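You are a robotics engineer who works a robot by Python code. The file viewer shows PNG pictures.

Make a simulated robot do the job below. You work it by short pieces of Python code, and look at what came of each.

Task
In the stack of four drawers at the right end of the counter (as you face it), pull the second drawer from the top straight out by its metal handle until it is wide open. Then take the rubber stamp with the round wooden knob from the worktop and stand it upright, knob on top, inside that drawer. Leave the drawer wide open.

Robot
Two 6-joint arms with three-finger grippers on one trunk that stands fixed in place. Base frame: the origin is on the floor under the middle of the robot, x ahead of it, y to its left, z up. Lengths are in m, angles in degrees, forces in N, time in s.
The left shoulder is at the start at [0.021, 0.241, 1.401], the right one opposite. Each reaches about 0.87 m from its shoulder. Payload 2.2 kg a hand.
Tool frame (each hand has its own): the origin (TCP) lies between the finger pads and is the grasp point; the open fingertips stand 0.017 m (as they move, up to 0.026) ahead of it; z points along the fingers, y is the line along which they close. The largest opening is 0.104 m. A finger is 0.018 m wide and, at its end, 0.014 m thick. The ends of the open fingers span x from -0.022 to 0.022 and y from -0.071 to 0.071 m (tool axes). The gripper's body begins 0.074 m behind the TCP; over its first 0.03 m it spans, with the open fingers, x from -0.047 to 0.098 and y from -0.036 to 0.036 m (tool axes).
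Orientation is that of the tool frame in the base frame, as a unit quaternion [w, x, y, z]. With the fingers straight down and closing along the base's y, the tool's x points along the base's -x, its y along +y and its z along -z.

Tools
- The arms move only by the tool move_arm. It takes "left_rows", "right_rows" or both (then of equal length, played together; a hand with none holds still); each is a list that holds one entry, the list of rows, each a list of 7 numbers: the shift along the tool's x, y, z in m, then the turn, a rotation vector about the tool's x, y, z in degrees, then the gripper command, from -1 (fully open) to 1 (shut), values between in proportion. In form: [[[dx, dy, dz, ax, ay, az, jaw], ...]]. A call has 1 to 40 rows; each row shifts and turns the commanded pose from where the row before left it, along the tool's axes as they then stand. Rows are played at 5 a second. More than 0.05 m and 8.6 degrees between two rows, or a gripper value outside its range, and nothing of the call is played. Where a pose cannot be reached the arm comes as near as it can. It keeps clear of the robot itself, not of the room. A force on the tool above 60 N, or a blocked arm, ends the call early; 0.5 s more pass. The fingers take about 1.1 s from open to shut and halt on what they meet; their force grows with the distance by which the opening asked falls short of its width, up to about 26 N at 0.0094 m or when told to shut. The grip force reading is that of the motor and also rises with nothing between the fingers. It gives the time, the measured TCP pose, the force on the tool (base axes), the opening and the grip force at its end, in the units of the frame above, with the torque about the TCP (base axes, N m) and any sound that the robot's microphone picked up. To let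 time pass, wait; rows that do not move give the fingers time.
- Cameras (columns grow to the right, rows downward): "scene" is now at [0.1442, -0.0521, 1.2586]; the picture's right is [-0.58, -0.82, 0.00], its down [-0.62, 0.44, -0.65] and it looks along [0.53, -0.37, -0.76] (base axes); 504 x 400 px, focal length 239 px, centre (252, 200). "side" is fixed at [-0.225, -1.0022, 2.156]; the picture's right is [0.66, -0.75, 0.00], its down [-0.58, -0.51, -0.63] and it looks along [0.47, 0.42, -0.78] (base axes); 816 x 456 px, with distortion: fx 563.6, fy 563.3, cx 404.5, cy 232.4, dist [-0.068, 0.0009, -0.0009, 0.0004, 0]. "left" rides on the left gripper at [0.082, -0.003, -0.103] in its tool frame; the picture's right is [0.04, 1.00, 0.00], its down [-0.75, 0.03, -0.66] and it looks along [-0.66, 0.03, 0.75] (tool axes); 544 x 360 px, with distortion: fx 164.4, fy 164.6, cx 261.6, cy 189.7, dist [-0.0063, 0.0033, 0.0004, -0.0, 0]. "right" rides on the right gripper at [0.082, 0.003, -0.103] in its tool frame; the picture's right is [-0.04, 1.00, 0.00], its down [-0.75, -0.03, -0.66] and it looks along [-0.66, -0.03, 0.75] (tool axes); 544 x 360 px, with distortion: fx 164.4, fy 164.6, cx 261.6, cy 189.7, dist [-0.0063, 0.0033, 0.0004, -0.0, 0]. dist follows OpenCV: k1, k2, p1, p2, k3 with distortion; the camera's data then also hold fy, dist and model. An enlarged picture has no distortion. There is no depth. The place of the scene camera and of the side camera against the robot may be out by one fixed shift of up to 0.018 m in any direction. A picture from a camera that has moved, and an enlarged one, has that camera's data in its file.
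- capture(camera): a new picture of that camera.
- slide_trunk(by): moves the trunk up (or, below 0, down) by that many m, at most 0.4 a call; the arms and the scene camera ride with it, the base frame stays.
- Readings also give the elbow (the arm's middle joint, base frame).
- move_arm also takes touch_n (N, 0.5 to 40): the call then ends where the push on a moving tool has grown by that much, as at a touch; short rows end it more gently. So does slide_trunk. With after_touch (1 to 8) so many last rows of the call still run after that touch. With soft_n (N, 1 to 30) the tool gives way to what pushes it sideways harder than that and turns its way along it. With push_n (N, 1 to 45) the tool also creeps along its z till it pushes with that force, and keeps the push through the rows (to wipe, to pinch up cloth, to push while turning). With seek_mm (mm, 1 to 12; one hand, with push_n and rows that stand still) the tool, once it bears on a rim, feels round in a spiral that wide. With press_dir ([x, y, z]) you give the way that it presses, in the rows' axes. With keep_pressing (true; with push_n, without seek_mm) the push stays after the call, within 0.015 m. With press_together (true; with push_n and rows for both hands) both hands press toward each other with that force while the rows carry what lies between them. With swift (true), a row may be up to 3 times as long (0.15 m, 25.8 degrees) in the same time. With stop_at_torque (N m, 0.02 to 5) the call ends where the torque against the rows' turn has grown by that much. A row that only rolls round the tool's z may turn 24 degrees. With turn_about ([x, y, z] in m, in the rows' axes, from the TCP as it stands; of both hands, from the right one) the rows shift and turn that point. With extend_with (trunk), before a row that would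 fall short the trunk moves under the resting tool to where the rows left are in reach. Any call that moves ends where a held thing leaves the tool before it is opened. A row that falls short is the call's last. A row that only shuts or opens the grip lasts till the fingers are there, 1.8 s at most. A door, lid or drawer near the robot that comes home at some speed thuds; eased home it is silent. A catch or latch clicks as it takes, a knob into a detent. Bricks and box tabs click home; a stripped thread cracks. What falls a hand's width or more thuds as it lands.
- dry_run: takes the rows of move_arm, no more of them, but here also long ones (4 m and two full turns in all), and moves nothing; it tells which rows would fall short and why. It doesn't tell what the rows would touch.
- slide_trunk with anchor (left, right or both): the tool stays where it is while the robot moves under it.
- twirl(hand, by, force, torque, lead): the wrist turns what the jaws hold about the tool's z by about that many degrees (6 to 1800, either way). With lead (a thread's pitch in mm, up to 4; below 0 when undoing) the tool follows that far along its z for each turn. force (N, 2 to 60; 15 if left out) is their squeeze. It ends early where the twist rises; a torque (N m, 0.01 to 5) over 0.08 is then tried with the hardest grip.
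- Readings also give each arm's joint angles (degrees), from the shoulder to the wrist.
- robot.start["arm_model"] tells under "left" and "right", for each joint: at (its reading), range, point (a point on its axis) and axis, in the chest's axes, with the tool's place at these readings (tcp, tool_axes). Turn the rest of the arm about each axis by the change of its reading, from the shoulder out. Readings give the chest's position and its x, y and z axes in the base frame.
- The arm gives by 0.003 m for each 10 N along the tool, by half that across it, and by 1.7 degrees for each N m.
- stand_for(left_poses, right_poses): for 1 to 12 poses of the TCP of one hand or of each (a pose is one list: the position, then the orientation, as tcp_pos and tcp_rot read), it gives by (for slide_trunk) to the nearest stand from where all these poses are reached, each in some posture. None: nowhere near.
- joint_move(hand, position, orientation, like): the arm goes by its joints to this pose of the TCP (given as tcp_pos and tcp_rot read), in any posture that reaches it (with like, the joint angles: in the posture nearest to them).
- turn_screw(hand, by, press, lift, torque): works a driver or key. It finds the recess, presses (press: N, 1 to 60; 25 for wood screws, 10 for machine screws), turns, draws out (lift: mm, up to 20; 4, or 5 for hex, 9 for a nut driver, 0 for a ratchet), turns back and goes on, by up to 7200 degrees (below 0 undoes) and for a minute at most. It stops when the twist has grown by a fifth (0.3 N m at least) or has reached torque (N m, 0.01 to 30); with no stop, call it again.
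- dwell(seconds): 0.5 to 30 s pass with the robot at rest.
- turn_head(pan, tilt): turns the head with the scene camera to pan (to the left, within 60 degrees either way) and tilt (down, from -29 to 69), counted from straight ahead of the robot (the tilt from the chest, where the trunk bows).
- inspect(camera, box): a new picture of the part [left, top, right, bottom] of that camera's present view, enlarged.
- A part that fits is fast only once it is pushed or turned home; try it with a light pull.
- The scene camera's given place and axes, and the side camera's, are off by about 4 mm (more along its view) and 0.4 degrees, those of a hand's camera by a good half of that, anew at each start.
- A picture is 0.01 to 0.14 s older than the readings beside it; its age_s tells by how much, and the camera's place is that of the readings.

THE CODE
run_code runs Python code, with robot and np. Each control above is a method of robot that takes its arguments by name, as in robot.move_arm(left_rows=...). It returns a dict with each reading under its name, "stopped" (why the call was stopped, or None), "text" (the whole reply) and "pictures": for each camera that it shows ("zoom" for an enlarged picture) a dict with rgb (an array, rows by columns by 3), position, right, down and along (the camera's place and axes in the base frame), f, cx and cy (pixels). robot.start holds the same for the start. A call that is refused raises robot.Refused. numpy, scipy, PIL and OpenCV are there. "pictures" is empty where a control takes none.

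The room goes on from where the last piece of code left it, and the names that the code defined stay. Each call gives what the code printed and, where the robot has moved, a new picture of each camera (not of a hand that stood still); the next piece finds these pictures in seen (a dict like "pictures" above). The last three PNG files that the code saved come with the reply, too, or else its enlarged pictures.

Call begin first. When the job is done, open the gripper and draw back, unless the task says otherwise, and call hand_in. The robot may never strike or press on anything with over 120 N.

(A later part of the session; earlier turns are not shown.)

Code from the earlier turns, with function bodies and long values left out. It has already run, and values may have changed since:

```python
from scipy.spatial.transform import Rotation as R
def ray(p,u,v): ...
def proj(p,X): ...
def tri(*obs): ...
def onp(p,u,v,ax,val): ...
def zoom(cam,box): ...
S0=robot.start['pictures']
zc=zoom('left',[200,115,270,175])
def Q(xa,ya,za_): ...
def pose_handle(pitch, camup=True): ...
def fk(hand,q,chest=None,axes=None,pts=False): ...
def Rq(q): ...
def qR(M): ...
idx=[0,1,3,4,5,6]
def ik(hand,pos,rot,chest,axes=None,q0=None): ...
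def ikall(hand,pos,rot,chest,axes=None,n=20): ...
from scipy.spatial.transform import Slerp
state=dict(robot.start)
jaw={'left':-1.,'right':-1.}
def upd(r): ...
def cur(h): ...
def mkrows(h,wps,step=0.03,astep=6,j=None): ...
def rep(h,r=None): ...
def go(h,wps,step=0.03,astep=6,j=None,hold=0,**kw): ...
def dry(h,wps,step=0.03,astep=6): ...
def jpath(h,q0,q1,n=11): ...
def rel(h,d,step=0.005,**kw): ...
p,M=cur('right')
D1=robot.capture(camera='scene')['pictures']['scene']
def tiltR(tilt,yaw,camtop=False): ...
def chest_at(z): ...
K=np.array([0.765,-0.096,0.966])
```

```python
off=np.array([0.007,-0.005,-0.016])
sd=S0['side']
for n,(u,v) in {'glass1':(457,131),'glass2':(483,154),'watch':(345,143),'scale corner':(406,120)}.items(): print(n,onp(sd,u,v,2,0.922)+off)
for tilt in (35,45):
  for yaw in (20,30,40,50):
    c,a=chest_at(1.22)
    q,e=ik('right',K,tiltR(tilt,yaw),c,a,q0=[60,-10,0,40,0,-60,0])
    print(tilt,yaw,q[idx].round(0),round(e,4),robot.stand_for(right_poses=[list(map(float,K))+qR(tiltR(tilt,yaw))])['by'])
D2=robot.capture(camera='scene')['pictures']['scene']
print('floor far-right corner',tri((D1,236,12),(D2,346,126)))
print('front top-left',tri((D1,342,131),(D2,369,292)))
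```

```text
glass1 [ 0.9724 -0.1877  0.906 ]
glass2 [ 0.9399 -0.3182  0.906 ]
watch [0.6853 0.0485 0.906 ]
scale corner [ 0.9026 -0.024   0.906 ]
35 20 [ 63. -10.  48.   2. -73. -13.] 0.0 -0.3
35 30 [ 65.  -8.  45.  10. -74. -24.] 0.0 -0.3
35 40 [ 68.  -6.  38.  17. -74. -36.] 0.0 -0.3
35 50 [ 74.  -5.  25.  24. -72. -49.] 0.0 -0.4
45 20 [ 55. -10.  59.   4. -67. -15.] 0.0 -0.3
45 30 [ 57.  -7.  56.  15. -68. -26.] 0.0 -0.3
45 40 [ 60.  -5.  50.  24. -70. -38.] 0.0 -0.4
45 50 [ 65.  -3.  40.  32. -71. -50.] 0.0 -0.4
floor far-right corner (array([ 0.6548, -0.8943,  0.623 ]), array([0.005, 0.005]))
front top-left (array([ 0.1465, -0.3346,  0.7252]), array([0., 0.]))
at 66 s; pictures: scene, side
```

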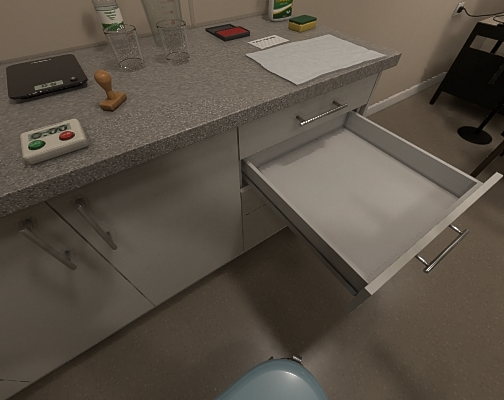

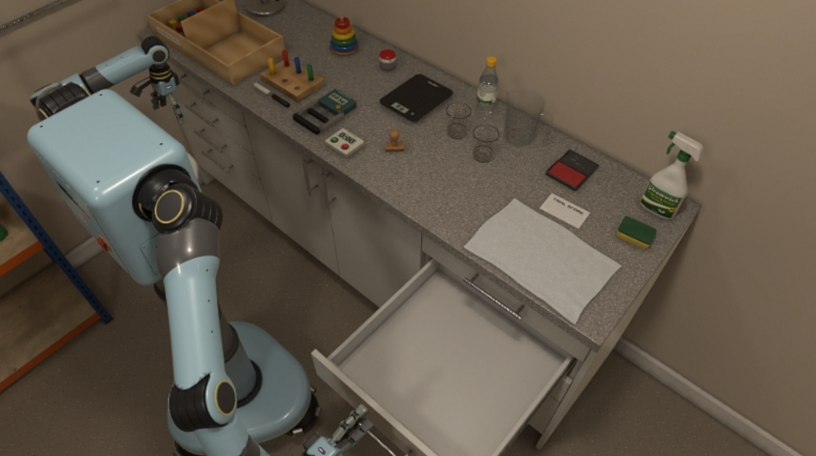

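```python
ch=np.array(state['chest position']);ax=state['chest axes']
Rg=tiltR(35,20)
for P in ([0.55,-0.3,1.08],[0.45,-0.45,1.05]):
    q1,e=ik('right',np.array(P),Rg,ch,ax,q0=[30,0,0,80,0,-65,-10]);print(q1.round(0),e)
    jpath('right',state['right_joint angles'],q1)
```

```text
[ 24.  22.   0. 109.  33. -96.  -8.] 4.1061290663582485e-12
0.0 tcp [ 0.05  -0.628  0.924] z [ 1. -0.  0.] wrist [-0.162 -0.628  0.923] elbow [-0.171 -0.492  1.211]
0.1 tcp [ 0.122 -0.616  0.868] z [ 0.99 -0.1  -0.09] wrist [-0.089 -0.596  0.888] elbow [-0.157 -0.482  1.177]
0.2 tcp [ 0.198 -0.594  0.827] z [ 0.97 -0.14 -0.2 ] wrist [-0.008 -0.563  0.869] elbow [-0.137 -0.471  1.145]
0.3 tcp [ 0.275 -0.563  0.803] z [ 0.94 -0.15 -0.31] wrist [ 0.076 -0.532  0.868] elbow [-0.111 -0.459  1.116]
0.4 tcp [ 0.351 -0.524  0.798] z [ 0.91 -0.11 -0.41] wrist [ 0.158 -0.5    0.885] elbow [-0.079 -0.447  1.09 ]
0.5 tcp [ 0.419 -0.481  0.812] z [ 0.87 -0.05 -0.5 ] wrist [ 0.236 -0.47   0.918] elbow [-0.042 -0.435  1.069]
0.6 tcp [ 0.477 -0.436  0.844] z [ 0.82  0.02 -0.58] wrist [ 0.304 -0.441  0.967] elbow [-0.001 -0.422  1.055]
0.7 tcp [ 0.52  -0.393  0.891] z [ 0.76  0.1  -0.65] wrist [ 0.36  -0.413  1.028] elbow [ 0.042 -0.409  1.047]
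0.8 tcp [ 0.548 -0.355  0.948] z [ 0.69  0.15 -0.71] wrist [ 0.402 -0.388  1.099] elbow [ 0.088 -0.396  1.046]
0.9 tcp [ 0.557 -0.323  1.013] z [ 0.61  0.19 -0.77] wrist [ 0.427 -0.364  1.175] elbow [ 0.134 -0.382  1.053]
1.0 tcp [ 0.55 -0.3   1.08] z [ 0.54  0.2  -0.82] wrist [ 0.436 -0.342  1.254] elbow [ 0.179 -0.368  1.067]
[-16.  84.   0. 112.  76. -41.   4.] 4.395205544864924e-09
0.0 tcp [ 0.05  -0.628  0.924] z [ 1. -0.  0.] wrist [-0.162 -0.628  0.923] elbow [-0.171 -0.492  1.211]
0.1 tcp [ 0.127 -0.641  0.909] z [ 1.   -0.04 -0.04] wrist [-0.085 -0.631  0.919] elbow [-0.145 -0.507  1.205]
0.2 tcp [ 0.2   -0.645  0.903] z [ 0.99 -0.07 -0.1 ] wrist [-0.01  -0.63   0.925] elbow [-0.119 -0.52   1.203]
0.3 tcp [ 0.269 -0.64   0.905] z [ 0.98 -0.07 -0.17] wrist [ 0.061 -0.625  0.942] elbow [-0.094 -0.533  1.205]
0.4 tcp [ 0.33  -0.626  0.914] z [ 0.97 -0.05 -0.25] wrist [ 0.126 -0.615  0.968] elbow [-0.069 -0.544  1.21 ]
0.5 tcp [ 0.382 -0.604  0.928] z [ 0.94 -0.01 -0.34] wrist [ 0.183 -0.601  1.001] elbow [-0.045 -0.554  1.218]
0.6 tcp [ 0.423 -0.576  0.948] z [ 0.9   0.04 -0.44] wrist [ 0.232 -0.584  1.04 ] elbow [-0.022 -0.562  1.23 ]
0.7 tcp [ 0.45  -0.543  0.971] z [ 0.84  0.1  -0.53] wrist [ 0.272 -0.564  1.084] elbow [-0.002 -0.569  1.245]
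0.8 tcp [ 0.464 -0.509  0.996] z [ 0.76  0.15 -0.63] wrist [ 0.303 -0.542  1.13 ] elbow [ 0.015 -0.575  1.263]
0.9 tcp [ 0.464 -0.477  1.023] z [ 0.66  0.19 -0.73] wrist [ 0.324 -0.517  1.178] elbow [ 0.03  -0.58   1.283]
1.0 tcp [ 0.45 -0.45  1.05] z [ 0.54  0.2  -0.82] wrist [ 0.336 -0.492  1.224] elbow [ 0.041 -0.582  1.305]
at 66 s; pictures: none, as the robot has not moved
```

```python
r=upd(robot.joint_move(hand='right',position=[0.45,-0.45,1.05],orientation=qR(Rg),like=[float(a) for a in q1]));rep('right')
dry('right',[([0.56,-0.3,1.06],Rg),([0.66,-0.135,1.06],Rg),(K+[0,0,0.06],Rg),(K,Rg)])
```

```text
t 69.6 stopped None | pos [0.4499, -0.4494, 1.0498] rot [0.297, -0.165, 0.939, 0.052] F [0.0, 0.4, 0.4] M [0.0, -0.02, 0.04] w 0.0519 gf 0.0 q [-17.1, 84.8, 0.0, 112.4, 75.5, -40.6, 4.7] elbow [0.0426, -0.5824, 1.3091] chest [0.0042, -0.0006, 1.3462]
right hand would fall short: row 21 (row 21: the arm is stretched; short by 0.01 m and 0.0 degrees; the last pose is in reach with the trunk moved by -0.05 m; with extend_with the robot looks for a place from which the rows are in reach)
at 70 s; pictures: scene, right, side
```

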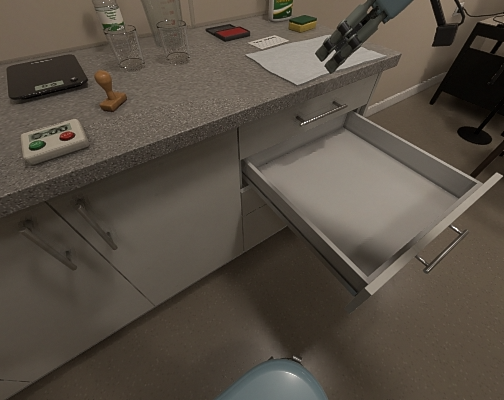

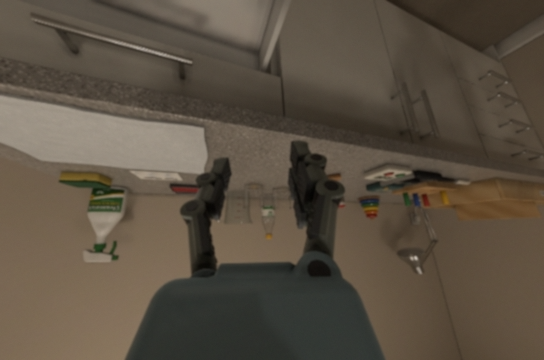

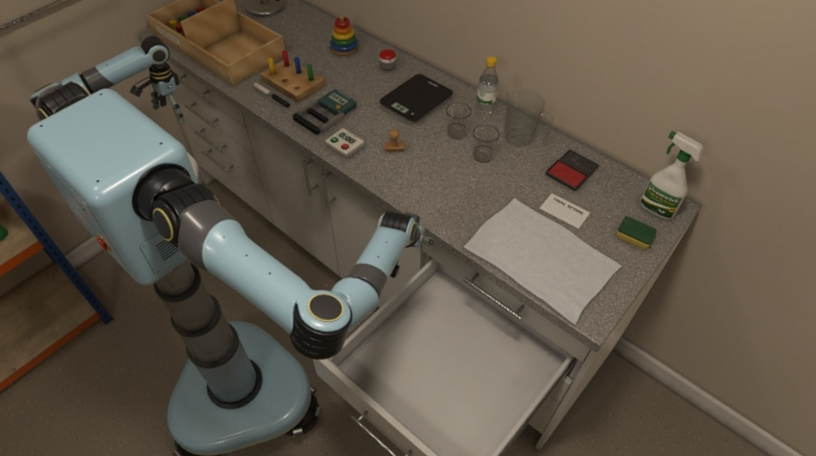

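```python
wp=[([0.58,-0.33,1.08],Rg),([0.69,-0.125,1.13],Rg)]
dry('right',wp)
go('right',wp,step=0.025,j=-0.5)
B0=zoom('right',[180,80,380,280])
r=upd(robot.slide_trunk(by=-0.08));rep('right')
B1=zoom('right',[200,60,350,210])
```

```text
every row is in reach
t 73.7 stopped None | pos [0.6888, -0.1229, 1.1289] rot [0.295, -0.166, 0.939, 0.053] F [0.1, -0.2, -0.3] M [-0.02, 0.03, 0.0] w 0.0778 gf 0.1 q [49.5, -9.7, 0.0, 75.7, 2.0, -91.0, -14.0] elbow [0.2981, -0.1842, 1.1474] chest [0.0044, -0.0001, 1.3462]
t 75.3 stopped None | pos [0.6909, -0.1254, 1.0504] rot [0.296, -0.166, 0.939, 0.052] F [0.3, 0.8, 0.9] M [0.04, 0.05, 0.01] w 0.0778 gf 0.1 q [50.1, -9.7, 0.0, 77.2, 2.1, -91.8, -14.0] elbow [0.3029, -0.1842, 1.0638] chest [0.008, 0.0, 1.266]
at 75 s; pictures: scene, right, left, side, 127_zoom.png, 129_zoom.png
```

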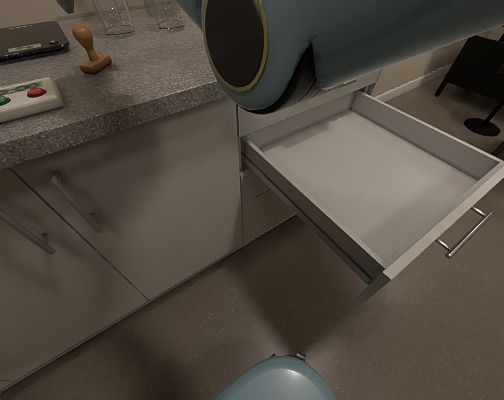

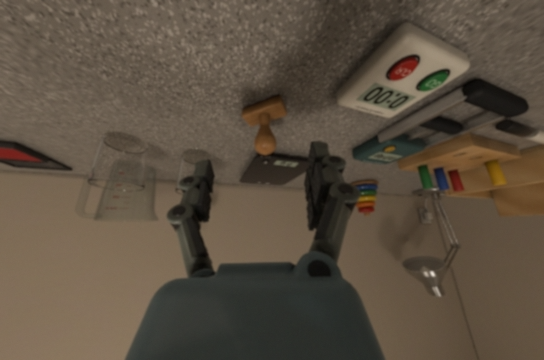

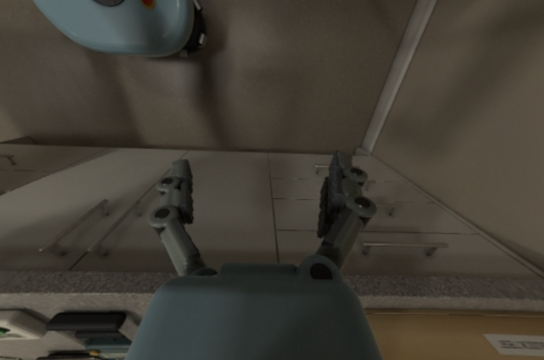

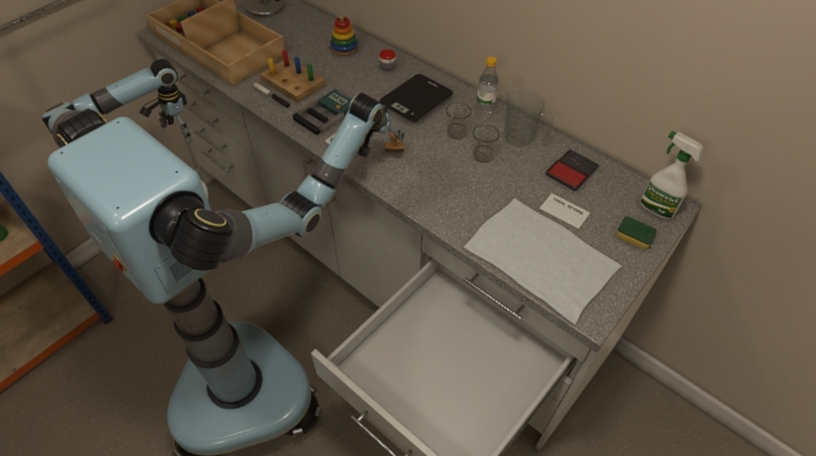

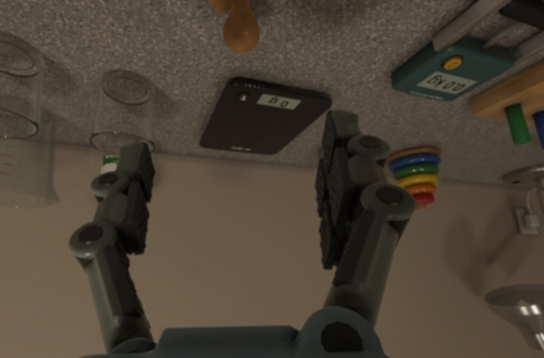

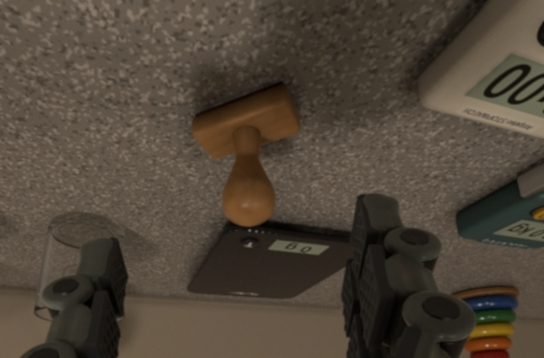

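```python
print(tri((B0,241,34),(B1,248,200)),tri((B0,241,34),(B1,248,200),(zc,231,207)))
zt=Rg[:,2]
wp=[(K-zt*0.05,Rg)]
dry('right',wp+[(K,Rg)])
go('right',wp,step=0.012,hold=2)
B2=zoom('right',[200,80,350,230])
```

```text
(array([ 0.767 , -0.0914,  0.9683]), array([0.0002, 0.0002])) (array([ 0.7633, -0.0928,  0.971 ]), array([0.0007, 0.0005, 0.0002]))
every row is in reach
t 77.1 stopped None | pos [0.7366, -0.1041, 1.0058] rot [0.296, -0.166, 0.939, 0.052] F [0.8, 0.0, -0.5] M [-0.01, -0.01, -0.03] w 0.0778 gf 0.2 q [55.5, -10.1, 0.0, 57.7, 2.0, -77.8, -13.5] elbow [0.3183, -0.1784, 1.0892] chest [0.0084, 0.0001, 1.2659]
at 77 s; pictures: scene, right, side, 133_zoom.png
```

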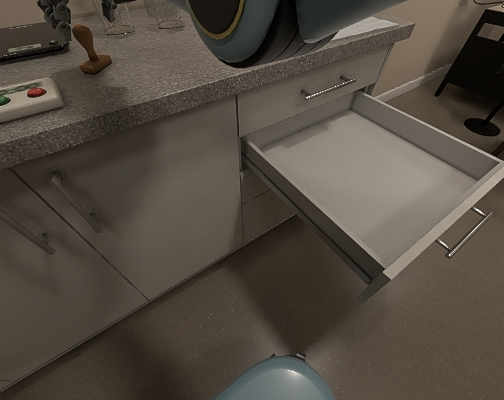

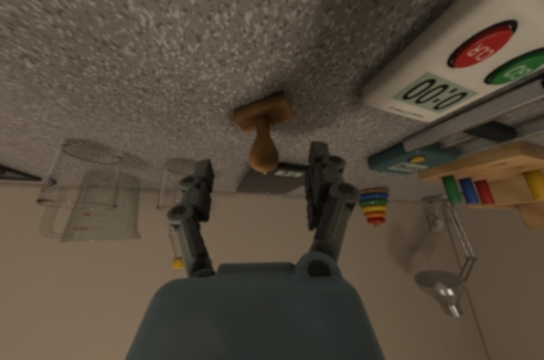

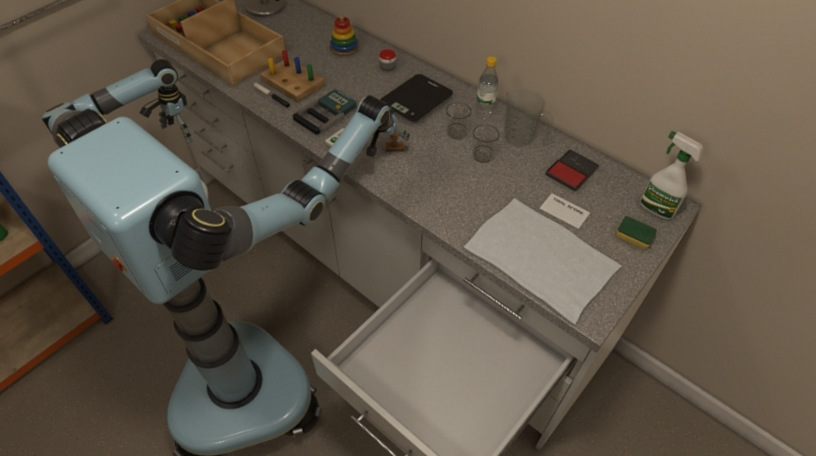

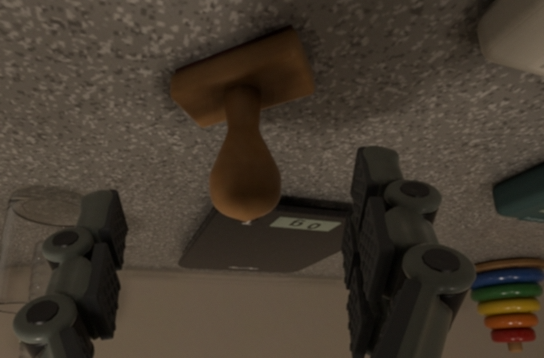

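```python
X,e=tri((B0,241,34),(B1,248,200),(B2,245,185),(zc,231,207));print(X,e,tri((B0,241,34),(B1,248,200),(B2,245,185)))
d=np.linalg.norm(X-B2['position']);print('knob dia',70/B2['f']*((X-B2['position'])@B2['along']))
print('base corner',tri((B1,283,83),(B2,293,27)),tri((B1,195,115),(B2,174,71)))
Kn=np.array([0.7645,-0.0925,0.969])
go('right',[(Kn,Rg)],step=0.006,touch_n=3)
B3=zoom('right',[190,110,340,260])
Z3=zoom('side',[360,110,430,170])
Z4=zoom('scene',[40,0,130,80])
```

```text
[ 0.7631 -0.0927  0.9712] [0.0007 0.0006 0.0003 0.0002] (array([ 0.765, -0.092,  0.97 ]), array([0.0004, 0.0005, 0.0004]))
knob dia 0.030136117095919616
base corner (array([ 0.7387, -0.0776,  0.9075]), array([0.0003, 0.0003])) (array([ 0.7626, -0.124 ,  0.921 ]), array([0.0005, 0.0005]))
t 79.5 stopped None | pos [0.7648, -0.0919, 0.9687] rot [0.296, -0.166, 0.939, 0.052] F [0.4, 0.0, 0.7] M [-0.01, -0.01, -0.01] w 0.0778 gf 0.0 q [61.6, -10.1, 0.0, 39.1, 2.6, -65.1, -13.2] elbow [0.3387, -0.1802, 1.1211] chest [0.0083, 0.0001, 1.2659]
at 80 s; pictures: scene, right, side, 136_zoom.png, 137_zoom.png, 138_zoom.png
```

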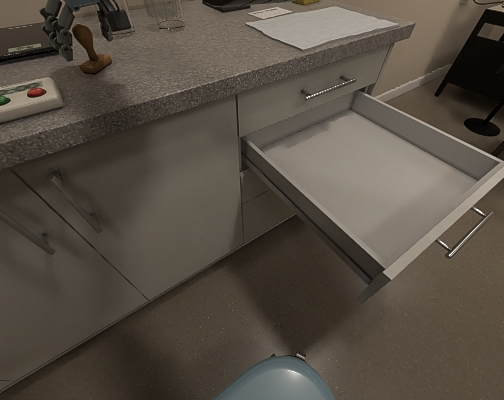

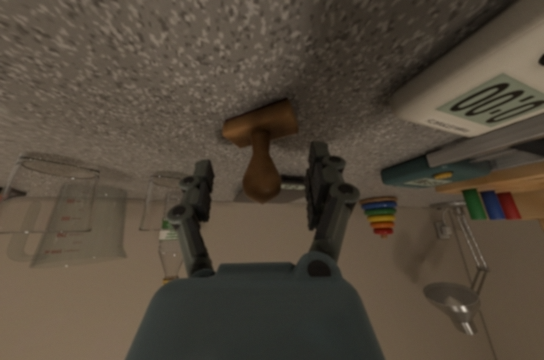

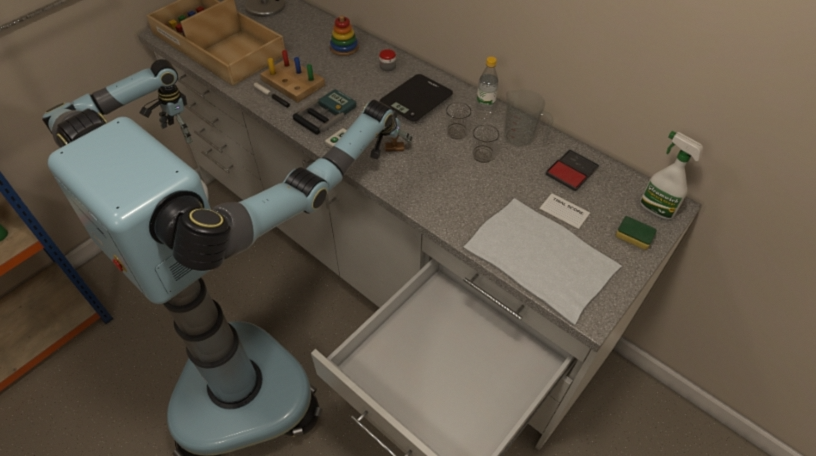

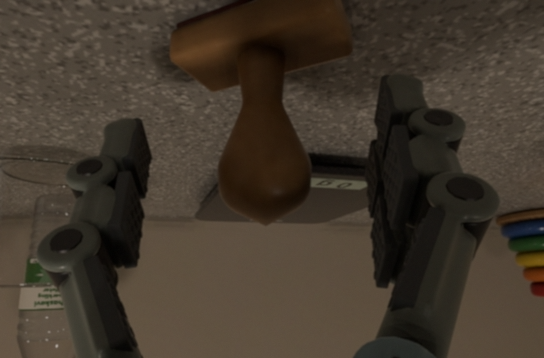

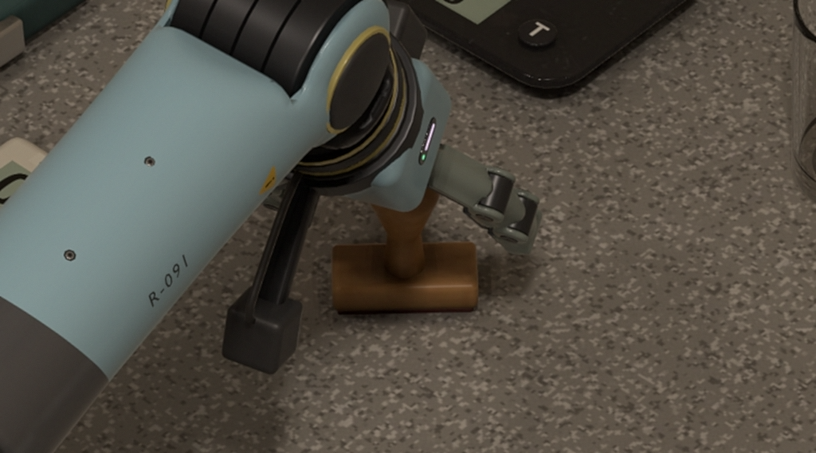

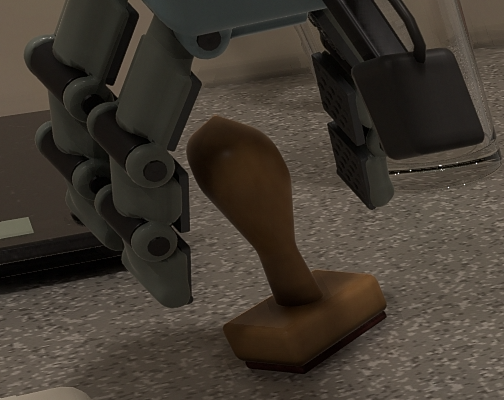

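```python
def grip(w,n=2,h='right'):
    j=float(np.clip(1-w/0.052,-1,1));jaw[h]=j
    r=upd(robot.move_arm(**{h+'_rows':[[[0,0,0,0,0,0,j]]*n]}));rep(h);return r
grip(0.038)
Z4=zoom('scene',[40,0,130,80])
grip(0.032);grip(0.027);grip(0.023)
B4=zoom('right',[190,110,340,260])
Z5=zoom('scene',[40,0,130,80])
```

```text
t 80.5 stopped None | pos [0.7651, -0.0917, 0.9692] rot [0.296, -0.166, 0.939, 0.052] F [-0.5, -0.8, -0.7] M [0.02, 0.01, 0.01] w 0.038 gf 0.0 q [61.7, -10.1, 0.0, 38.9, 2.6, -65.0, -13.2] elbow [0.3378, -0.1812, 1.1248] chest [0.0083, 0.0002, 1.2659]
t 81.3 stopped None | pos [0.765, -0.0922, 0.9686] rot [0.295, -0.165, 0.94, 0.052] F [0.6, 0.0, -0.2] M [0.0, -0.02, 0.04] w 0.0321 gf 0.0 q [61.7, -10.0, 0.0, 39.0, 2.7, -65.0, -13.3] elbow [0.3345, -0.1825, 1.1225] chest [0.0083, 0.0002, 1.2659]
t 82.1 stopped None | pos [0.7651, -0.0918, 0.9706] rot [0.295, -0.165, 0.94, 0.052] F [-0.1, -0.6, 0.1] M [0.01, 0.02, -0.02] w 0.0268 gf 0.1 q [61.9, -10.0, 0.0, 38.7, 2.7, -65.0, -13.2] elbow [0.3378, -0.1839, 1.1251] chest [0.0083, 0.0002, 1.2659]
t 82.9 stopped None | pos [0.7646, -0.0927, 0.9696] rot [0.295, -0.165, 0.94, 0.052] F [0.3, -1.1, 0.0] M [-0.02, -0.04, -0.02] w 0.0256 gf 4.6 q [61.8, -10.1, 0.0, 38.8, 2.5, -65.0, -13.2] elbow [0.3378, -0.1839, 1.1251] chest [0.0083, 0.0002, 1.2659]
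at 83 s; pictures: scene, right, side, 141_zoom.png, 145_zoom.png, 146_zoom.png
```

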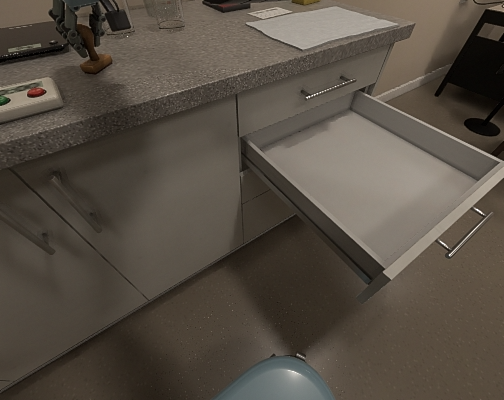

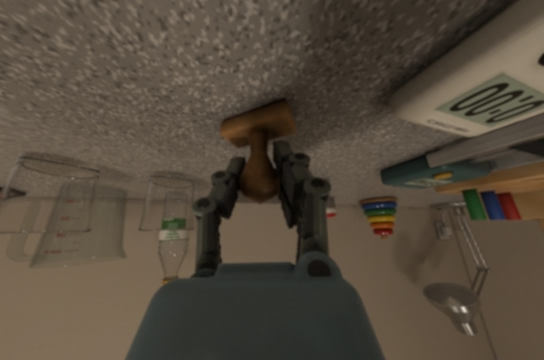

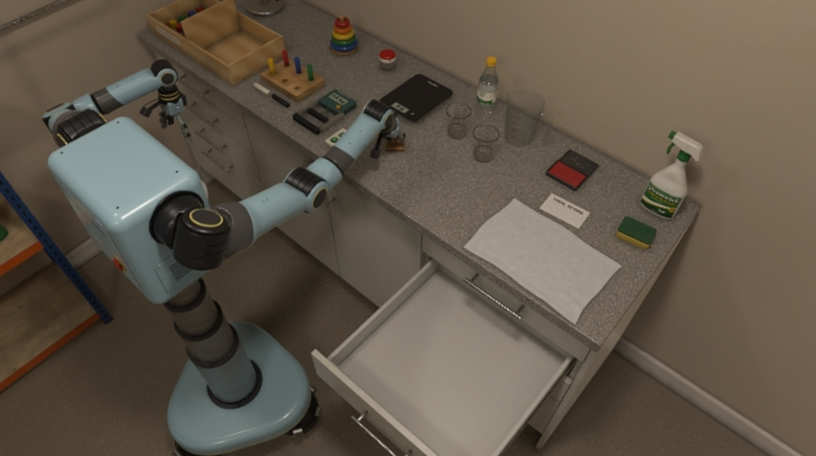

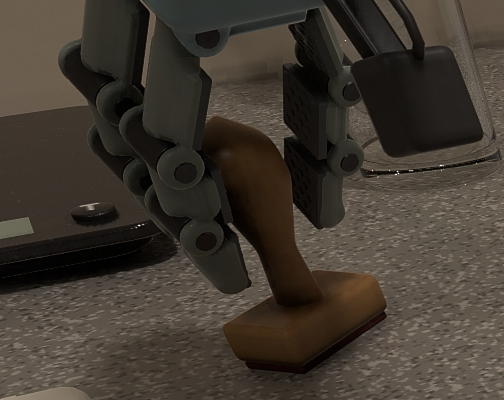

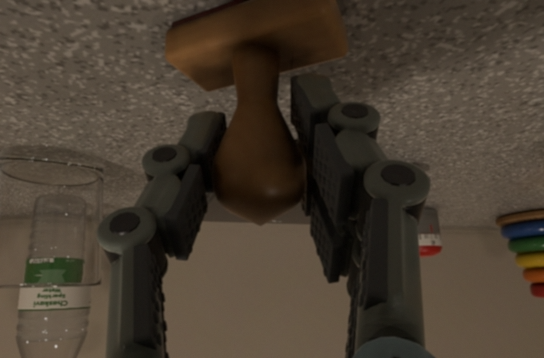

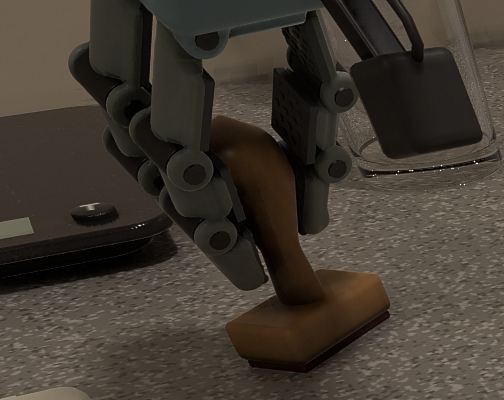

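```python
grip(0.018,3)
Pg,Mg=cur('right')
B5=zoom('right',[190,80,340,230])
rel('right',[0,0,0.02],step=0.005,hold=2)
B6=zoom('right',[190,80,340,230])
Z6=zoom('scene',[40,0,130,80])
```

```text
t 83.9 stopped None | pos [0.7645, -0.0922, 0.9676] rot [0.294, -0.167, 0.94, 0.053] F [0.3, -0.8, 0.3] M [-0.01, 0.0, 0.03] w 0.0271 gf 14.6 q [61.9, -10.1, 0.0, 38.5, 2.6, -64.9, -13.2] elbow [0.3378, -0.1839, 1.1251] chest [0.0083, 0.0001, 1.2659]
t 85.7 stopped None | pos [0.7665, -0.092, 0.9897] rot [0.294, -0.166, 0.94, 0.052] F [0.2, 1.0, -0.4] M [0.02, 0.0, -0.01] w 0.0271 gf 14.6 q [62.8, -10.1, 0.0, 40.3, 2.6, -67.6, -12.9] elbow [0.3401, -0.1816, 1.1297] chest [0.0084, 0.0002, 1.2659]
at 86 s; pictures: scene, right, side, 149_zoom.png, 151_zoom.png, 152_zoom.png
```

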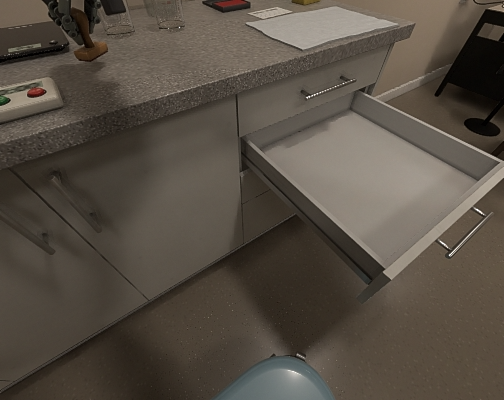

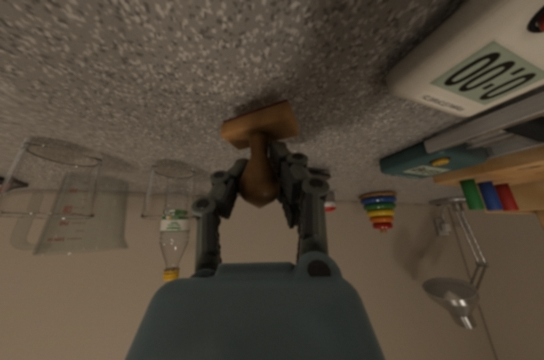

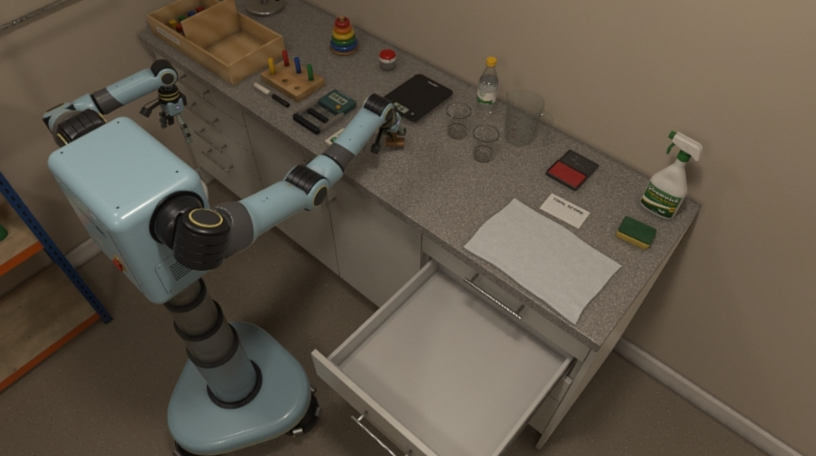

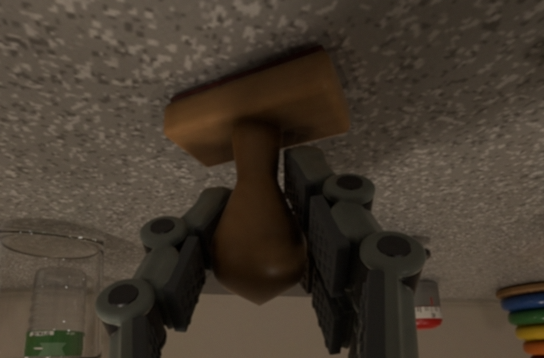

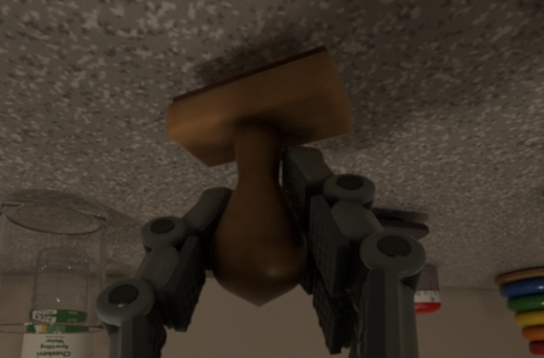

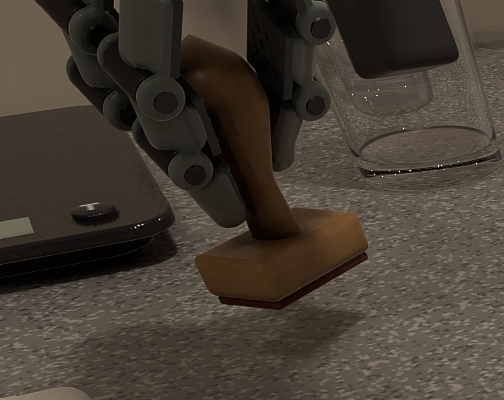

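```python
Rp=tiltR(35,-40)
wp=[([0.755,-0.097,1.06],Rg),([0.62,-0.33,1.05],tiltR(35,-5)),([0.44,-0.60,0.98],Rp),([0.41,-0.62,0.78],Rp),([0.41,-0.62,0.66],Rp)]
dry('right',wp,step=0.04)
ch=np.array(state['chest position']);ax=state['chest axes'];qq=state['right_joint angles']
p0,M0=cur('right')
for p1,M1 in wp:
    sl=Slerp([0,1],R.from_matrix([M0,M1]))
    for t in (0.33,0.66,1):
        pp=p0*(1-t)+np.array(p1)*t
        qq,e=ik('right',pp,sl(t).as_matrix(),ch,ax,q0=qq);_,_,P=fk('right',qq,ch,ax,True)
        print(pp.round(3),qq[idx].round(0),round(e,4),'elbow',P[3].round(2),'wrist',P[5].round(2))
    p0,M0=np.array(p1),M1
```

```text
right hand would fall short: row 18 (row 18: the arm can't take that pose from this posture; short by 0.013 m and 1.0 degrees; another posture of the arm reaches the last pose; with extend_with the robot looks for a place from which the rows are in reach)
[ 0.763 -0.094  1.013] [ 63. -10.  44.   2. -72. -13.] 0.0 elbow [ 0.34 -0.18  1.13] wrist [ 0.65 -0.14  1.19]
[ 0.759 -0.095  1.036] [ 63. -10.  48.   2. -76. -12.] 0.0 elbow [ 0.34 -0.18  1.13] wrist [ 0.64 -0.14  1.21]
[ 0.755 -0.097  1.06 ] [ 64. -10.  51.   2. -79. -12.] 0.0 elbow [ 0.34 -0.18  1.14] wrist [ 0.64 -0.14  1.23]
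[ 0.71  -0.174  1.057] [ 53.  -5.  73.   2. -90.  -8.] 0.0 elbow [ 0.31 -0.21  1.08] wrist [ 0.59 -0.2   1.23]
[ 0.666 -0.251  1.053] [ 46.   3.  88.   5. -97.  -3.] 0.0 elbow [ 0.29 -0.26  1.04] wrist [ 0.54 -0.26  1.23]
[ 0.62 -0.33  1.05] [  39.   14.   98.   11. -100.    6.] 0.0 elbow [ 0.25 -0.32  1.02] wrist [ 0.5  -0.32  1.22]
[ 0.561 -0.419  1.027] [ 28.  30. 106.  21. -98.  21.] 0.0 elbow [ 0.19 -0.41  1.01] wrist [ 0.44 -0.38  1.2 ]
[ 0.501 -0.508  1.004] [ 14.  52. 110.  33. -87.  40.] 0.0 elbow [ 0.1  -0.51  1.07] wrist [ 0.39 -0.45  1.18]
[ 0.44 -0.6   0.98] [-17.  90. 107.  49. -58.  74.] 0.0034 elbow [ 0.06 -0.58  1.26] wrist [ 0.35 -0.52  1.15]
[ 0.43  -0.607  0.914] [-14.  73. 103.  38. -60.  65.] 0.0 elbow [ 0.03 -0.57  1.16] wrist [ 0.34 -0.53  1.09]
[ 0.42  -0.613  0.848] [-12.  61.  96.  30. -57.  57.] 0.0 elbow [ 0.02 -0.54  1.09] wrist [ 0.33 -0.53  1.02]
[ 0.41 -0.62  0.78] [-10.  50.  87.  24. -51.  50.] 0.0 elbow [ 0.01 -0.51  1.05] wrist [ 0.32 -0.54  0.95]
[ 0.41 -0.62  0.74] [ -7.  45.  80.  21. -47.  45.] 0.0 elbow [ 0.02 -0.48  1.02] wrist [ 0.32 -0.54  0.91]
[ 0.41  -0.62   0.701] [ -3.  39.  71.  19. -42.  41.] 0.0 elbow [ 0.04 -0.46  1.  ] wrist [ 0.32 -0.54  0.87]
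[ 0.41 -0.62  0.66] [  1.  35.  61.  17. -35.  37.] 0.0 elbow [ 0.06 -0.44  0.98] wrist [ 0.32 -0.54  0.83]
at 86 s; pictures: scene, side
```

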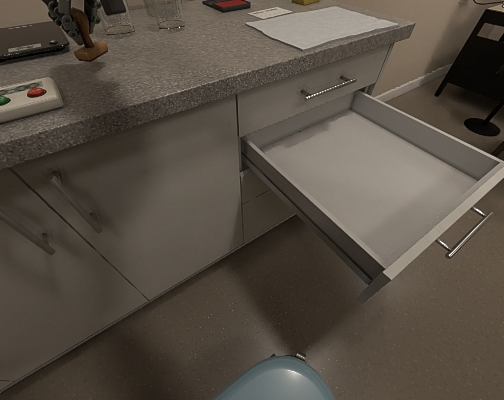

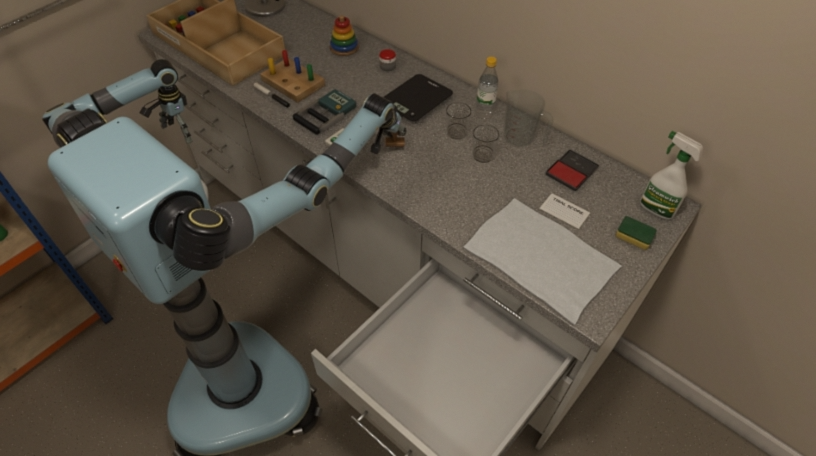

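```python
wp1=[([0.755,-0.097,1.06],Rg),([0.62,-0.31,1.05],tiltR(35,-3))]
wp2=[([0.50,-0.43,1.0],tiltR(35,-20)),([0.44,-0.53,0.88],tiltR(35,-35)),([0.41,-0.60,0.78],Rp)]
r=dry('right',wp1+wp2,step=0.03)
if 'every row' in r['text']:
    go('right',wp1,step=0.015)
    go('right',wp2,step=0.015,hold=2)
    B7=zoom('right',[190,80,340,230])
```

```text
every row is in reach
t 90.4 stopped None | pos [0.6174, -0.3128, 1.0479] rot [0.303, 0.027, 0.953, -0.008] F [-0.2, -0.6, -0.9] M [-0.01, -0.01, 0.01] w 0.0271 gf 14.0 q [38.6, 11.7, 0.0, 99.3, 10.2, -100.7, 4.2] elbow [0.2531, -0.3111, 1.017] chest [0.0081, -0.0002, 1.2659]
t 97.7 stopped None | pos [0.4099, -0.599, 0.783] rot [0.281, 0.327, 0.896, -0.106] F [0.8, -0.1, -1.0] M [0.02, -0.01, 0.0] w 0.0271 gf 14.2 q [-10.0, 48.7, 0.0, 90.6, 21.0, -54.2, 51.9] elbow [0.0112, -0.4997, 1.0408] chest [0.0081, -0.0002, 1.2659]
at 98 s; pictures: scene, right, side, 159_zoom.png
```

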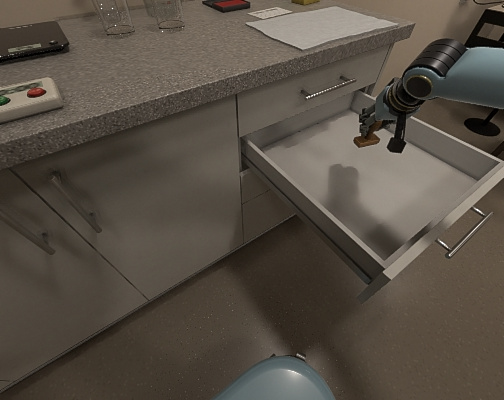

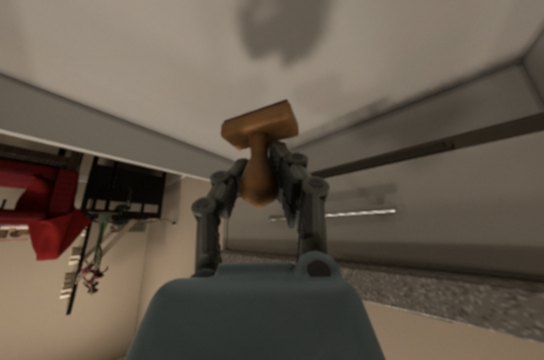

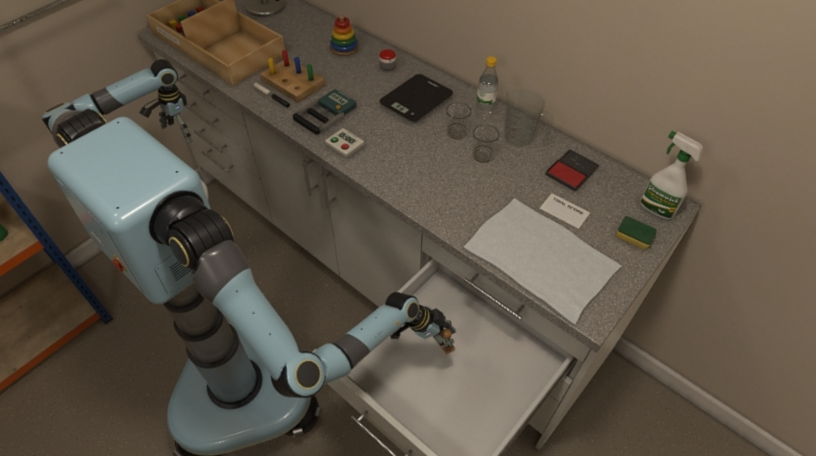

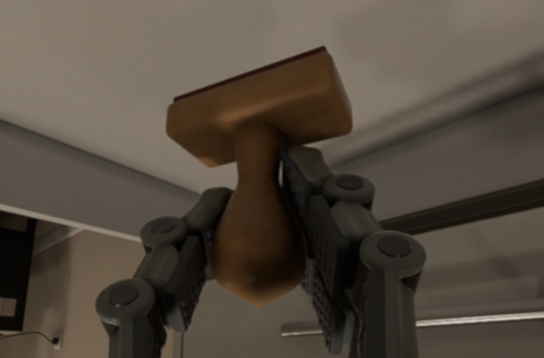

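```python
go('right',[([0.41,-0.60,0.70],Rp)],step=0.005,touch_n=3)
sc=robot.capture(camera='scene')['pictures']['scene']
p,M=cur('right');u,v=proj(sc,p-off+[0,0,-0.03]);print(u,v)
C1=zoom('scene',[int(u-40),int(v-32),int(u+40),int(v+32)])
u,v=proj(S0['side'],p-off+[0,0,-0.03])
C2=zoom('side',[int(u-60),int(v-35),int(u+60),int(v+35)])
B8=zoom('right',[190,80,340,230])
```

```text
t 101.5 stopped None | pos [0.4101, -0.5997, 0.6995] rot [0.283, 0.322, 0.898, -0.1] F [0.2, -0.7, -0.9] M [0.0, -0.02, -0.03] w 0.0271 gf 14.4 q [-3.9, 37.8, 0.0, 74.2, 15.8, -43.2, 42.9] elbow [0.0322, -0.4505, 0.9931] chest [0.0082, -0.0001, 1.2659]
358.12773647801055 157.60157488886097
at 102 s; pictures: scene, right, side, 163_zoom.png, 164_zoom.png, 165_zoom.png
```

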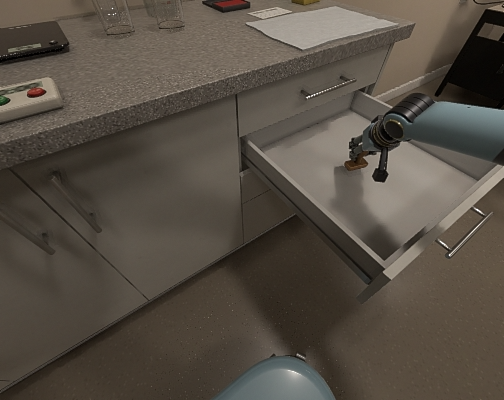

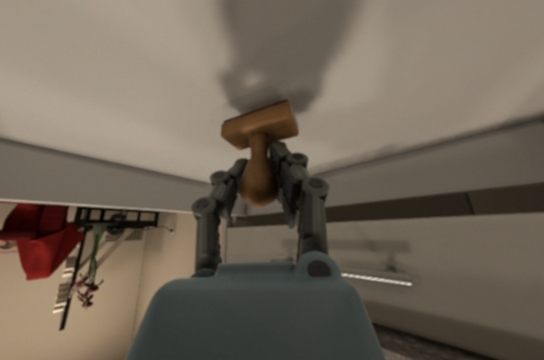

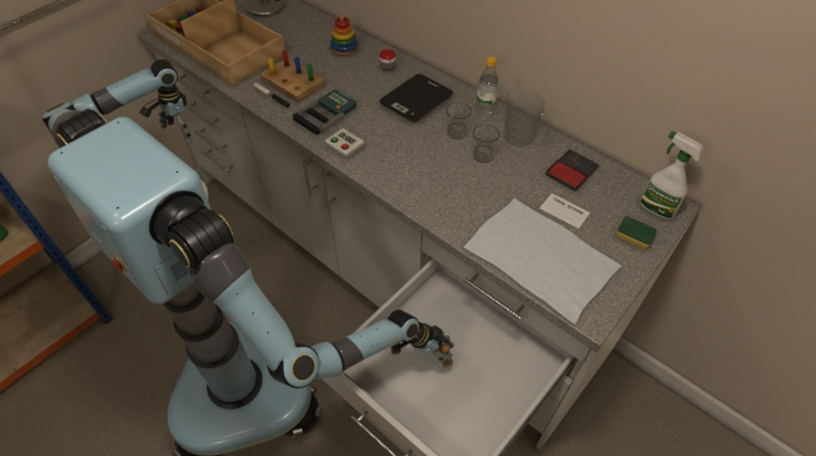

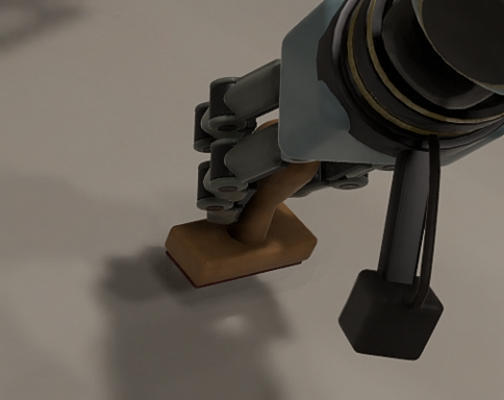

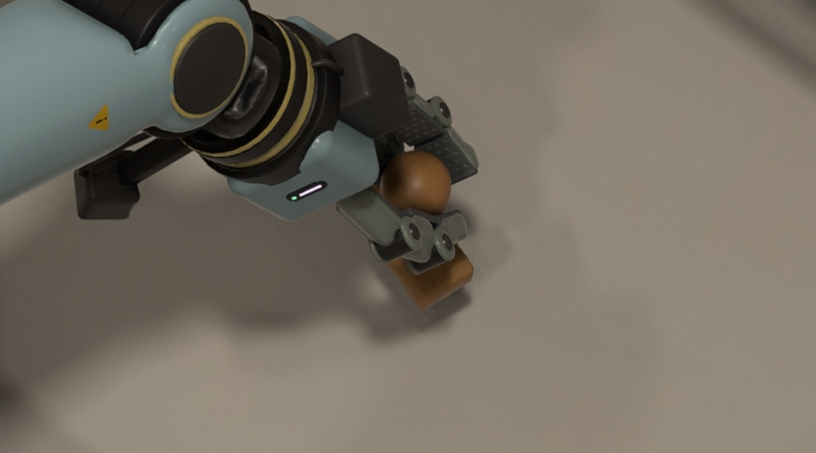

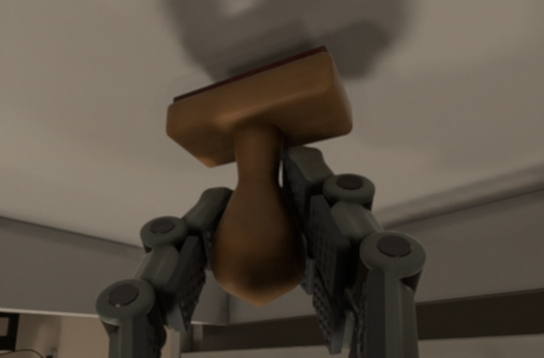

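```python
r=rel('right',[0,0,-0.055],step=0.0015,touch_n=2.5)
r=upd(robot.dwell(seconds=0.6));rep('right')
p,M=cur('right');u,v=proj(sc,p-off+[0,0,-0.03])
boxS=[int(u-40),int(v-32),int(u+40),int(v+32)]
C1=zoom('scene',boxS)
B9=zoom('right',[190,80,340,230])
```

```text
t 106.1 stopped stopped in row 20 (right hand): the force on the tool changed by as much as was asked; the commanded pose now lies on the row's line, as far along as the tool got | pos [0.4112, -0.5975, 0.672] rot [0.283, 0.322, 0.898, -0.1] F [-0.1, -0.4, 1.2] M [-0.04, 0.02, -0.03] w 0.0271 gf 14.1 q [-1.6, 34.9, 0.0, 68.1, 14.1, -39.2, 40.8] elbow [0.0419, -0.4342, 0.9875] chest [0.008, 0.0001, 1.2659]
t 106.7 stopped None | pos [0.4087, -0.5972, 0.6719] rot [0.283, 0.323, 0.898, -0.101] F [0.8, -0.6, 1.8] M [-0.03, 0.06, 0.0] w 0.0271 gf 13.9 q [-1.9, 35.0, 0.0, 68.3, 14.1, -39.3, 41.0] elbow [0.0386, -0.4354, 0.9828] chest [0.0081, 0.0001, 1.2659]
at 107 s; pictures: scene, right, side, 169_zoom.png, 170_zoom.png
```

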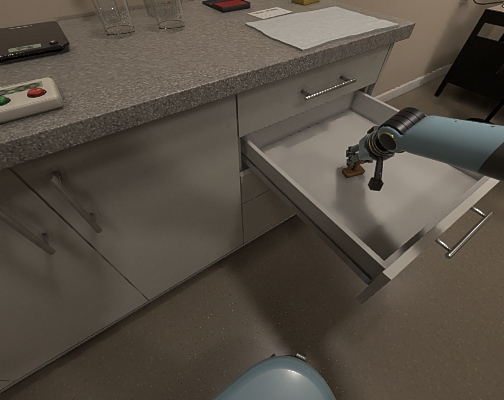

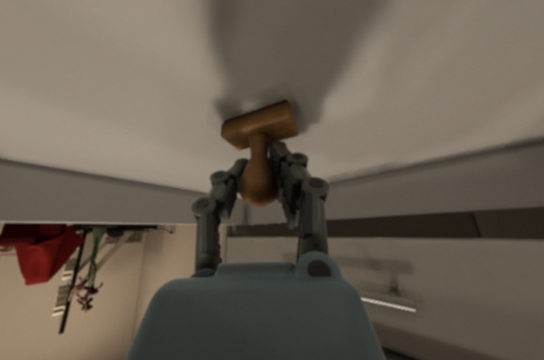

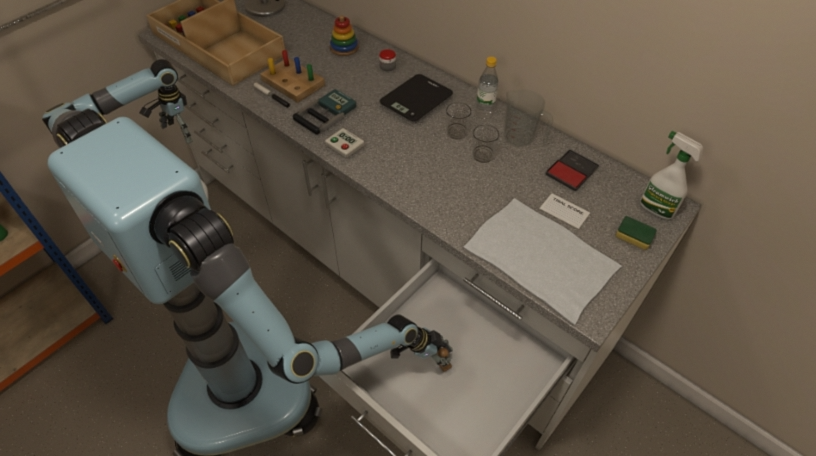

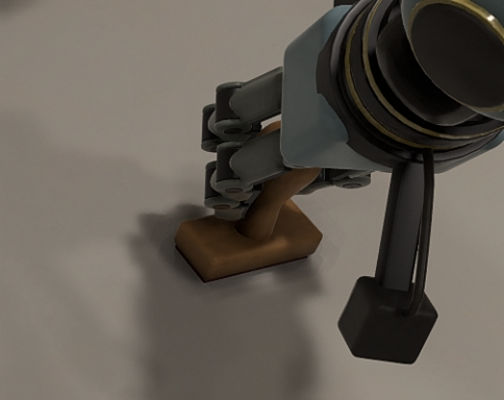

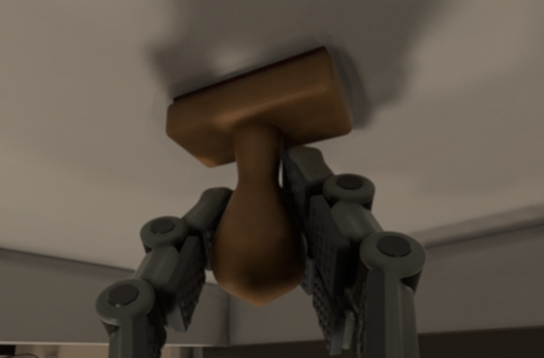

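```python
grip(0.023);grip(0.028);grip(0.036);grip(0.05);grip(0.075)
C1=zoom('scene',boxS)
B10=zoom('right',[190,80,340,230])
```

```text
t 107.2 stopped None | pos [0.4089, -0.5971, 0.6719] rot [0.281, 0.323, 0.898, -0.102] F [0.0, 0.0, 0.5] M [-0.05, 0.02, 0.01] w 0.0271 gf 6.9 q [-1.8, 34.9, 0.0, 68.3, 14.0, -39.4, 41.0] elbow [0.0428, -0.4393, 0.9851] chest [0.008, 0.0, 1.2659]
t 108.0 stopped None | pos [0.4088, -0.5971, 0.6722] rot [0.283, 0.324, 0.898, -0.098] F [0.1, 0.1, -1.0] M [-0.02, -0.01, 0.01] w 0.0281 gf 0.1 q [-2.0, 35.1, 0.0, 68.4, 14.8, -39.2, 40.8] elbow [0.0415, -0.4388, 0.9838] chest [0.0081, -0.0001, 1.2659]
t 108.8 stopped None | pos [0.409, -0.5971, 0.6719] rot [0.283, 0.324, 0.898, -0.097] F [-0.2, -1.0, -0.2] M [-0.02, -0.02, -0.03] w 0.0361 gf 0.2 q [-1.9, 35.1, 0.0, 68.3, 14.8, -39.1, 40.8] elbow [0.0373, -0.4382, 0.9848] chest [0.0081, -0.0001, 1.2659]
t 109.6 stopped None | pos [0.4096, -0.5967, 0.6715] rot [0.282, 0.324, 0.898, -0.097] F [-0.6, -0.5, -0.1] M [-0.05, -0.03, 0.0] w 0.0499 gf 0.1 q [-1.8, 35.0, 0.0, 68.2, 14.7, -39.1, 40.7] elbow [0.0438, -0.4405, 0.9856] chest [0.0081, -0.0001, 1.2659]
t 110.6 stopped None | pos [0.4089, -0.5998, 0.6728] rot [0.282, 0.324, 0.898, -0.098] F [0.5, 0.2, 0.9] M [0.0, -0.03, 0.0] w 0.0751 gf 0.1 q [-1.9, 35.2, 0.0, 68.3, 14.9, -39.1, 40.7] elbow [0.0383, -0.4385, 0.9859] chest [0.0081, -0.0001, 1.2659]
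at 111 s; pictures: scene, right, side, 177_zoom.png, 178_zoom.png
```

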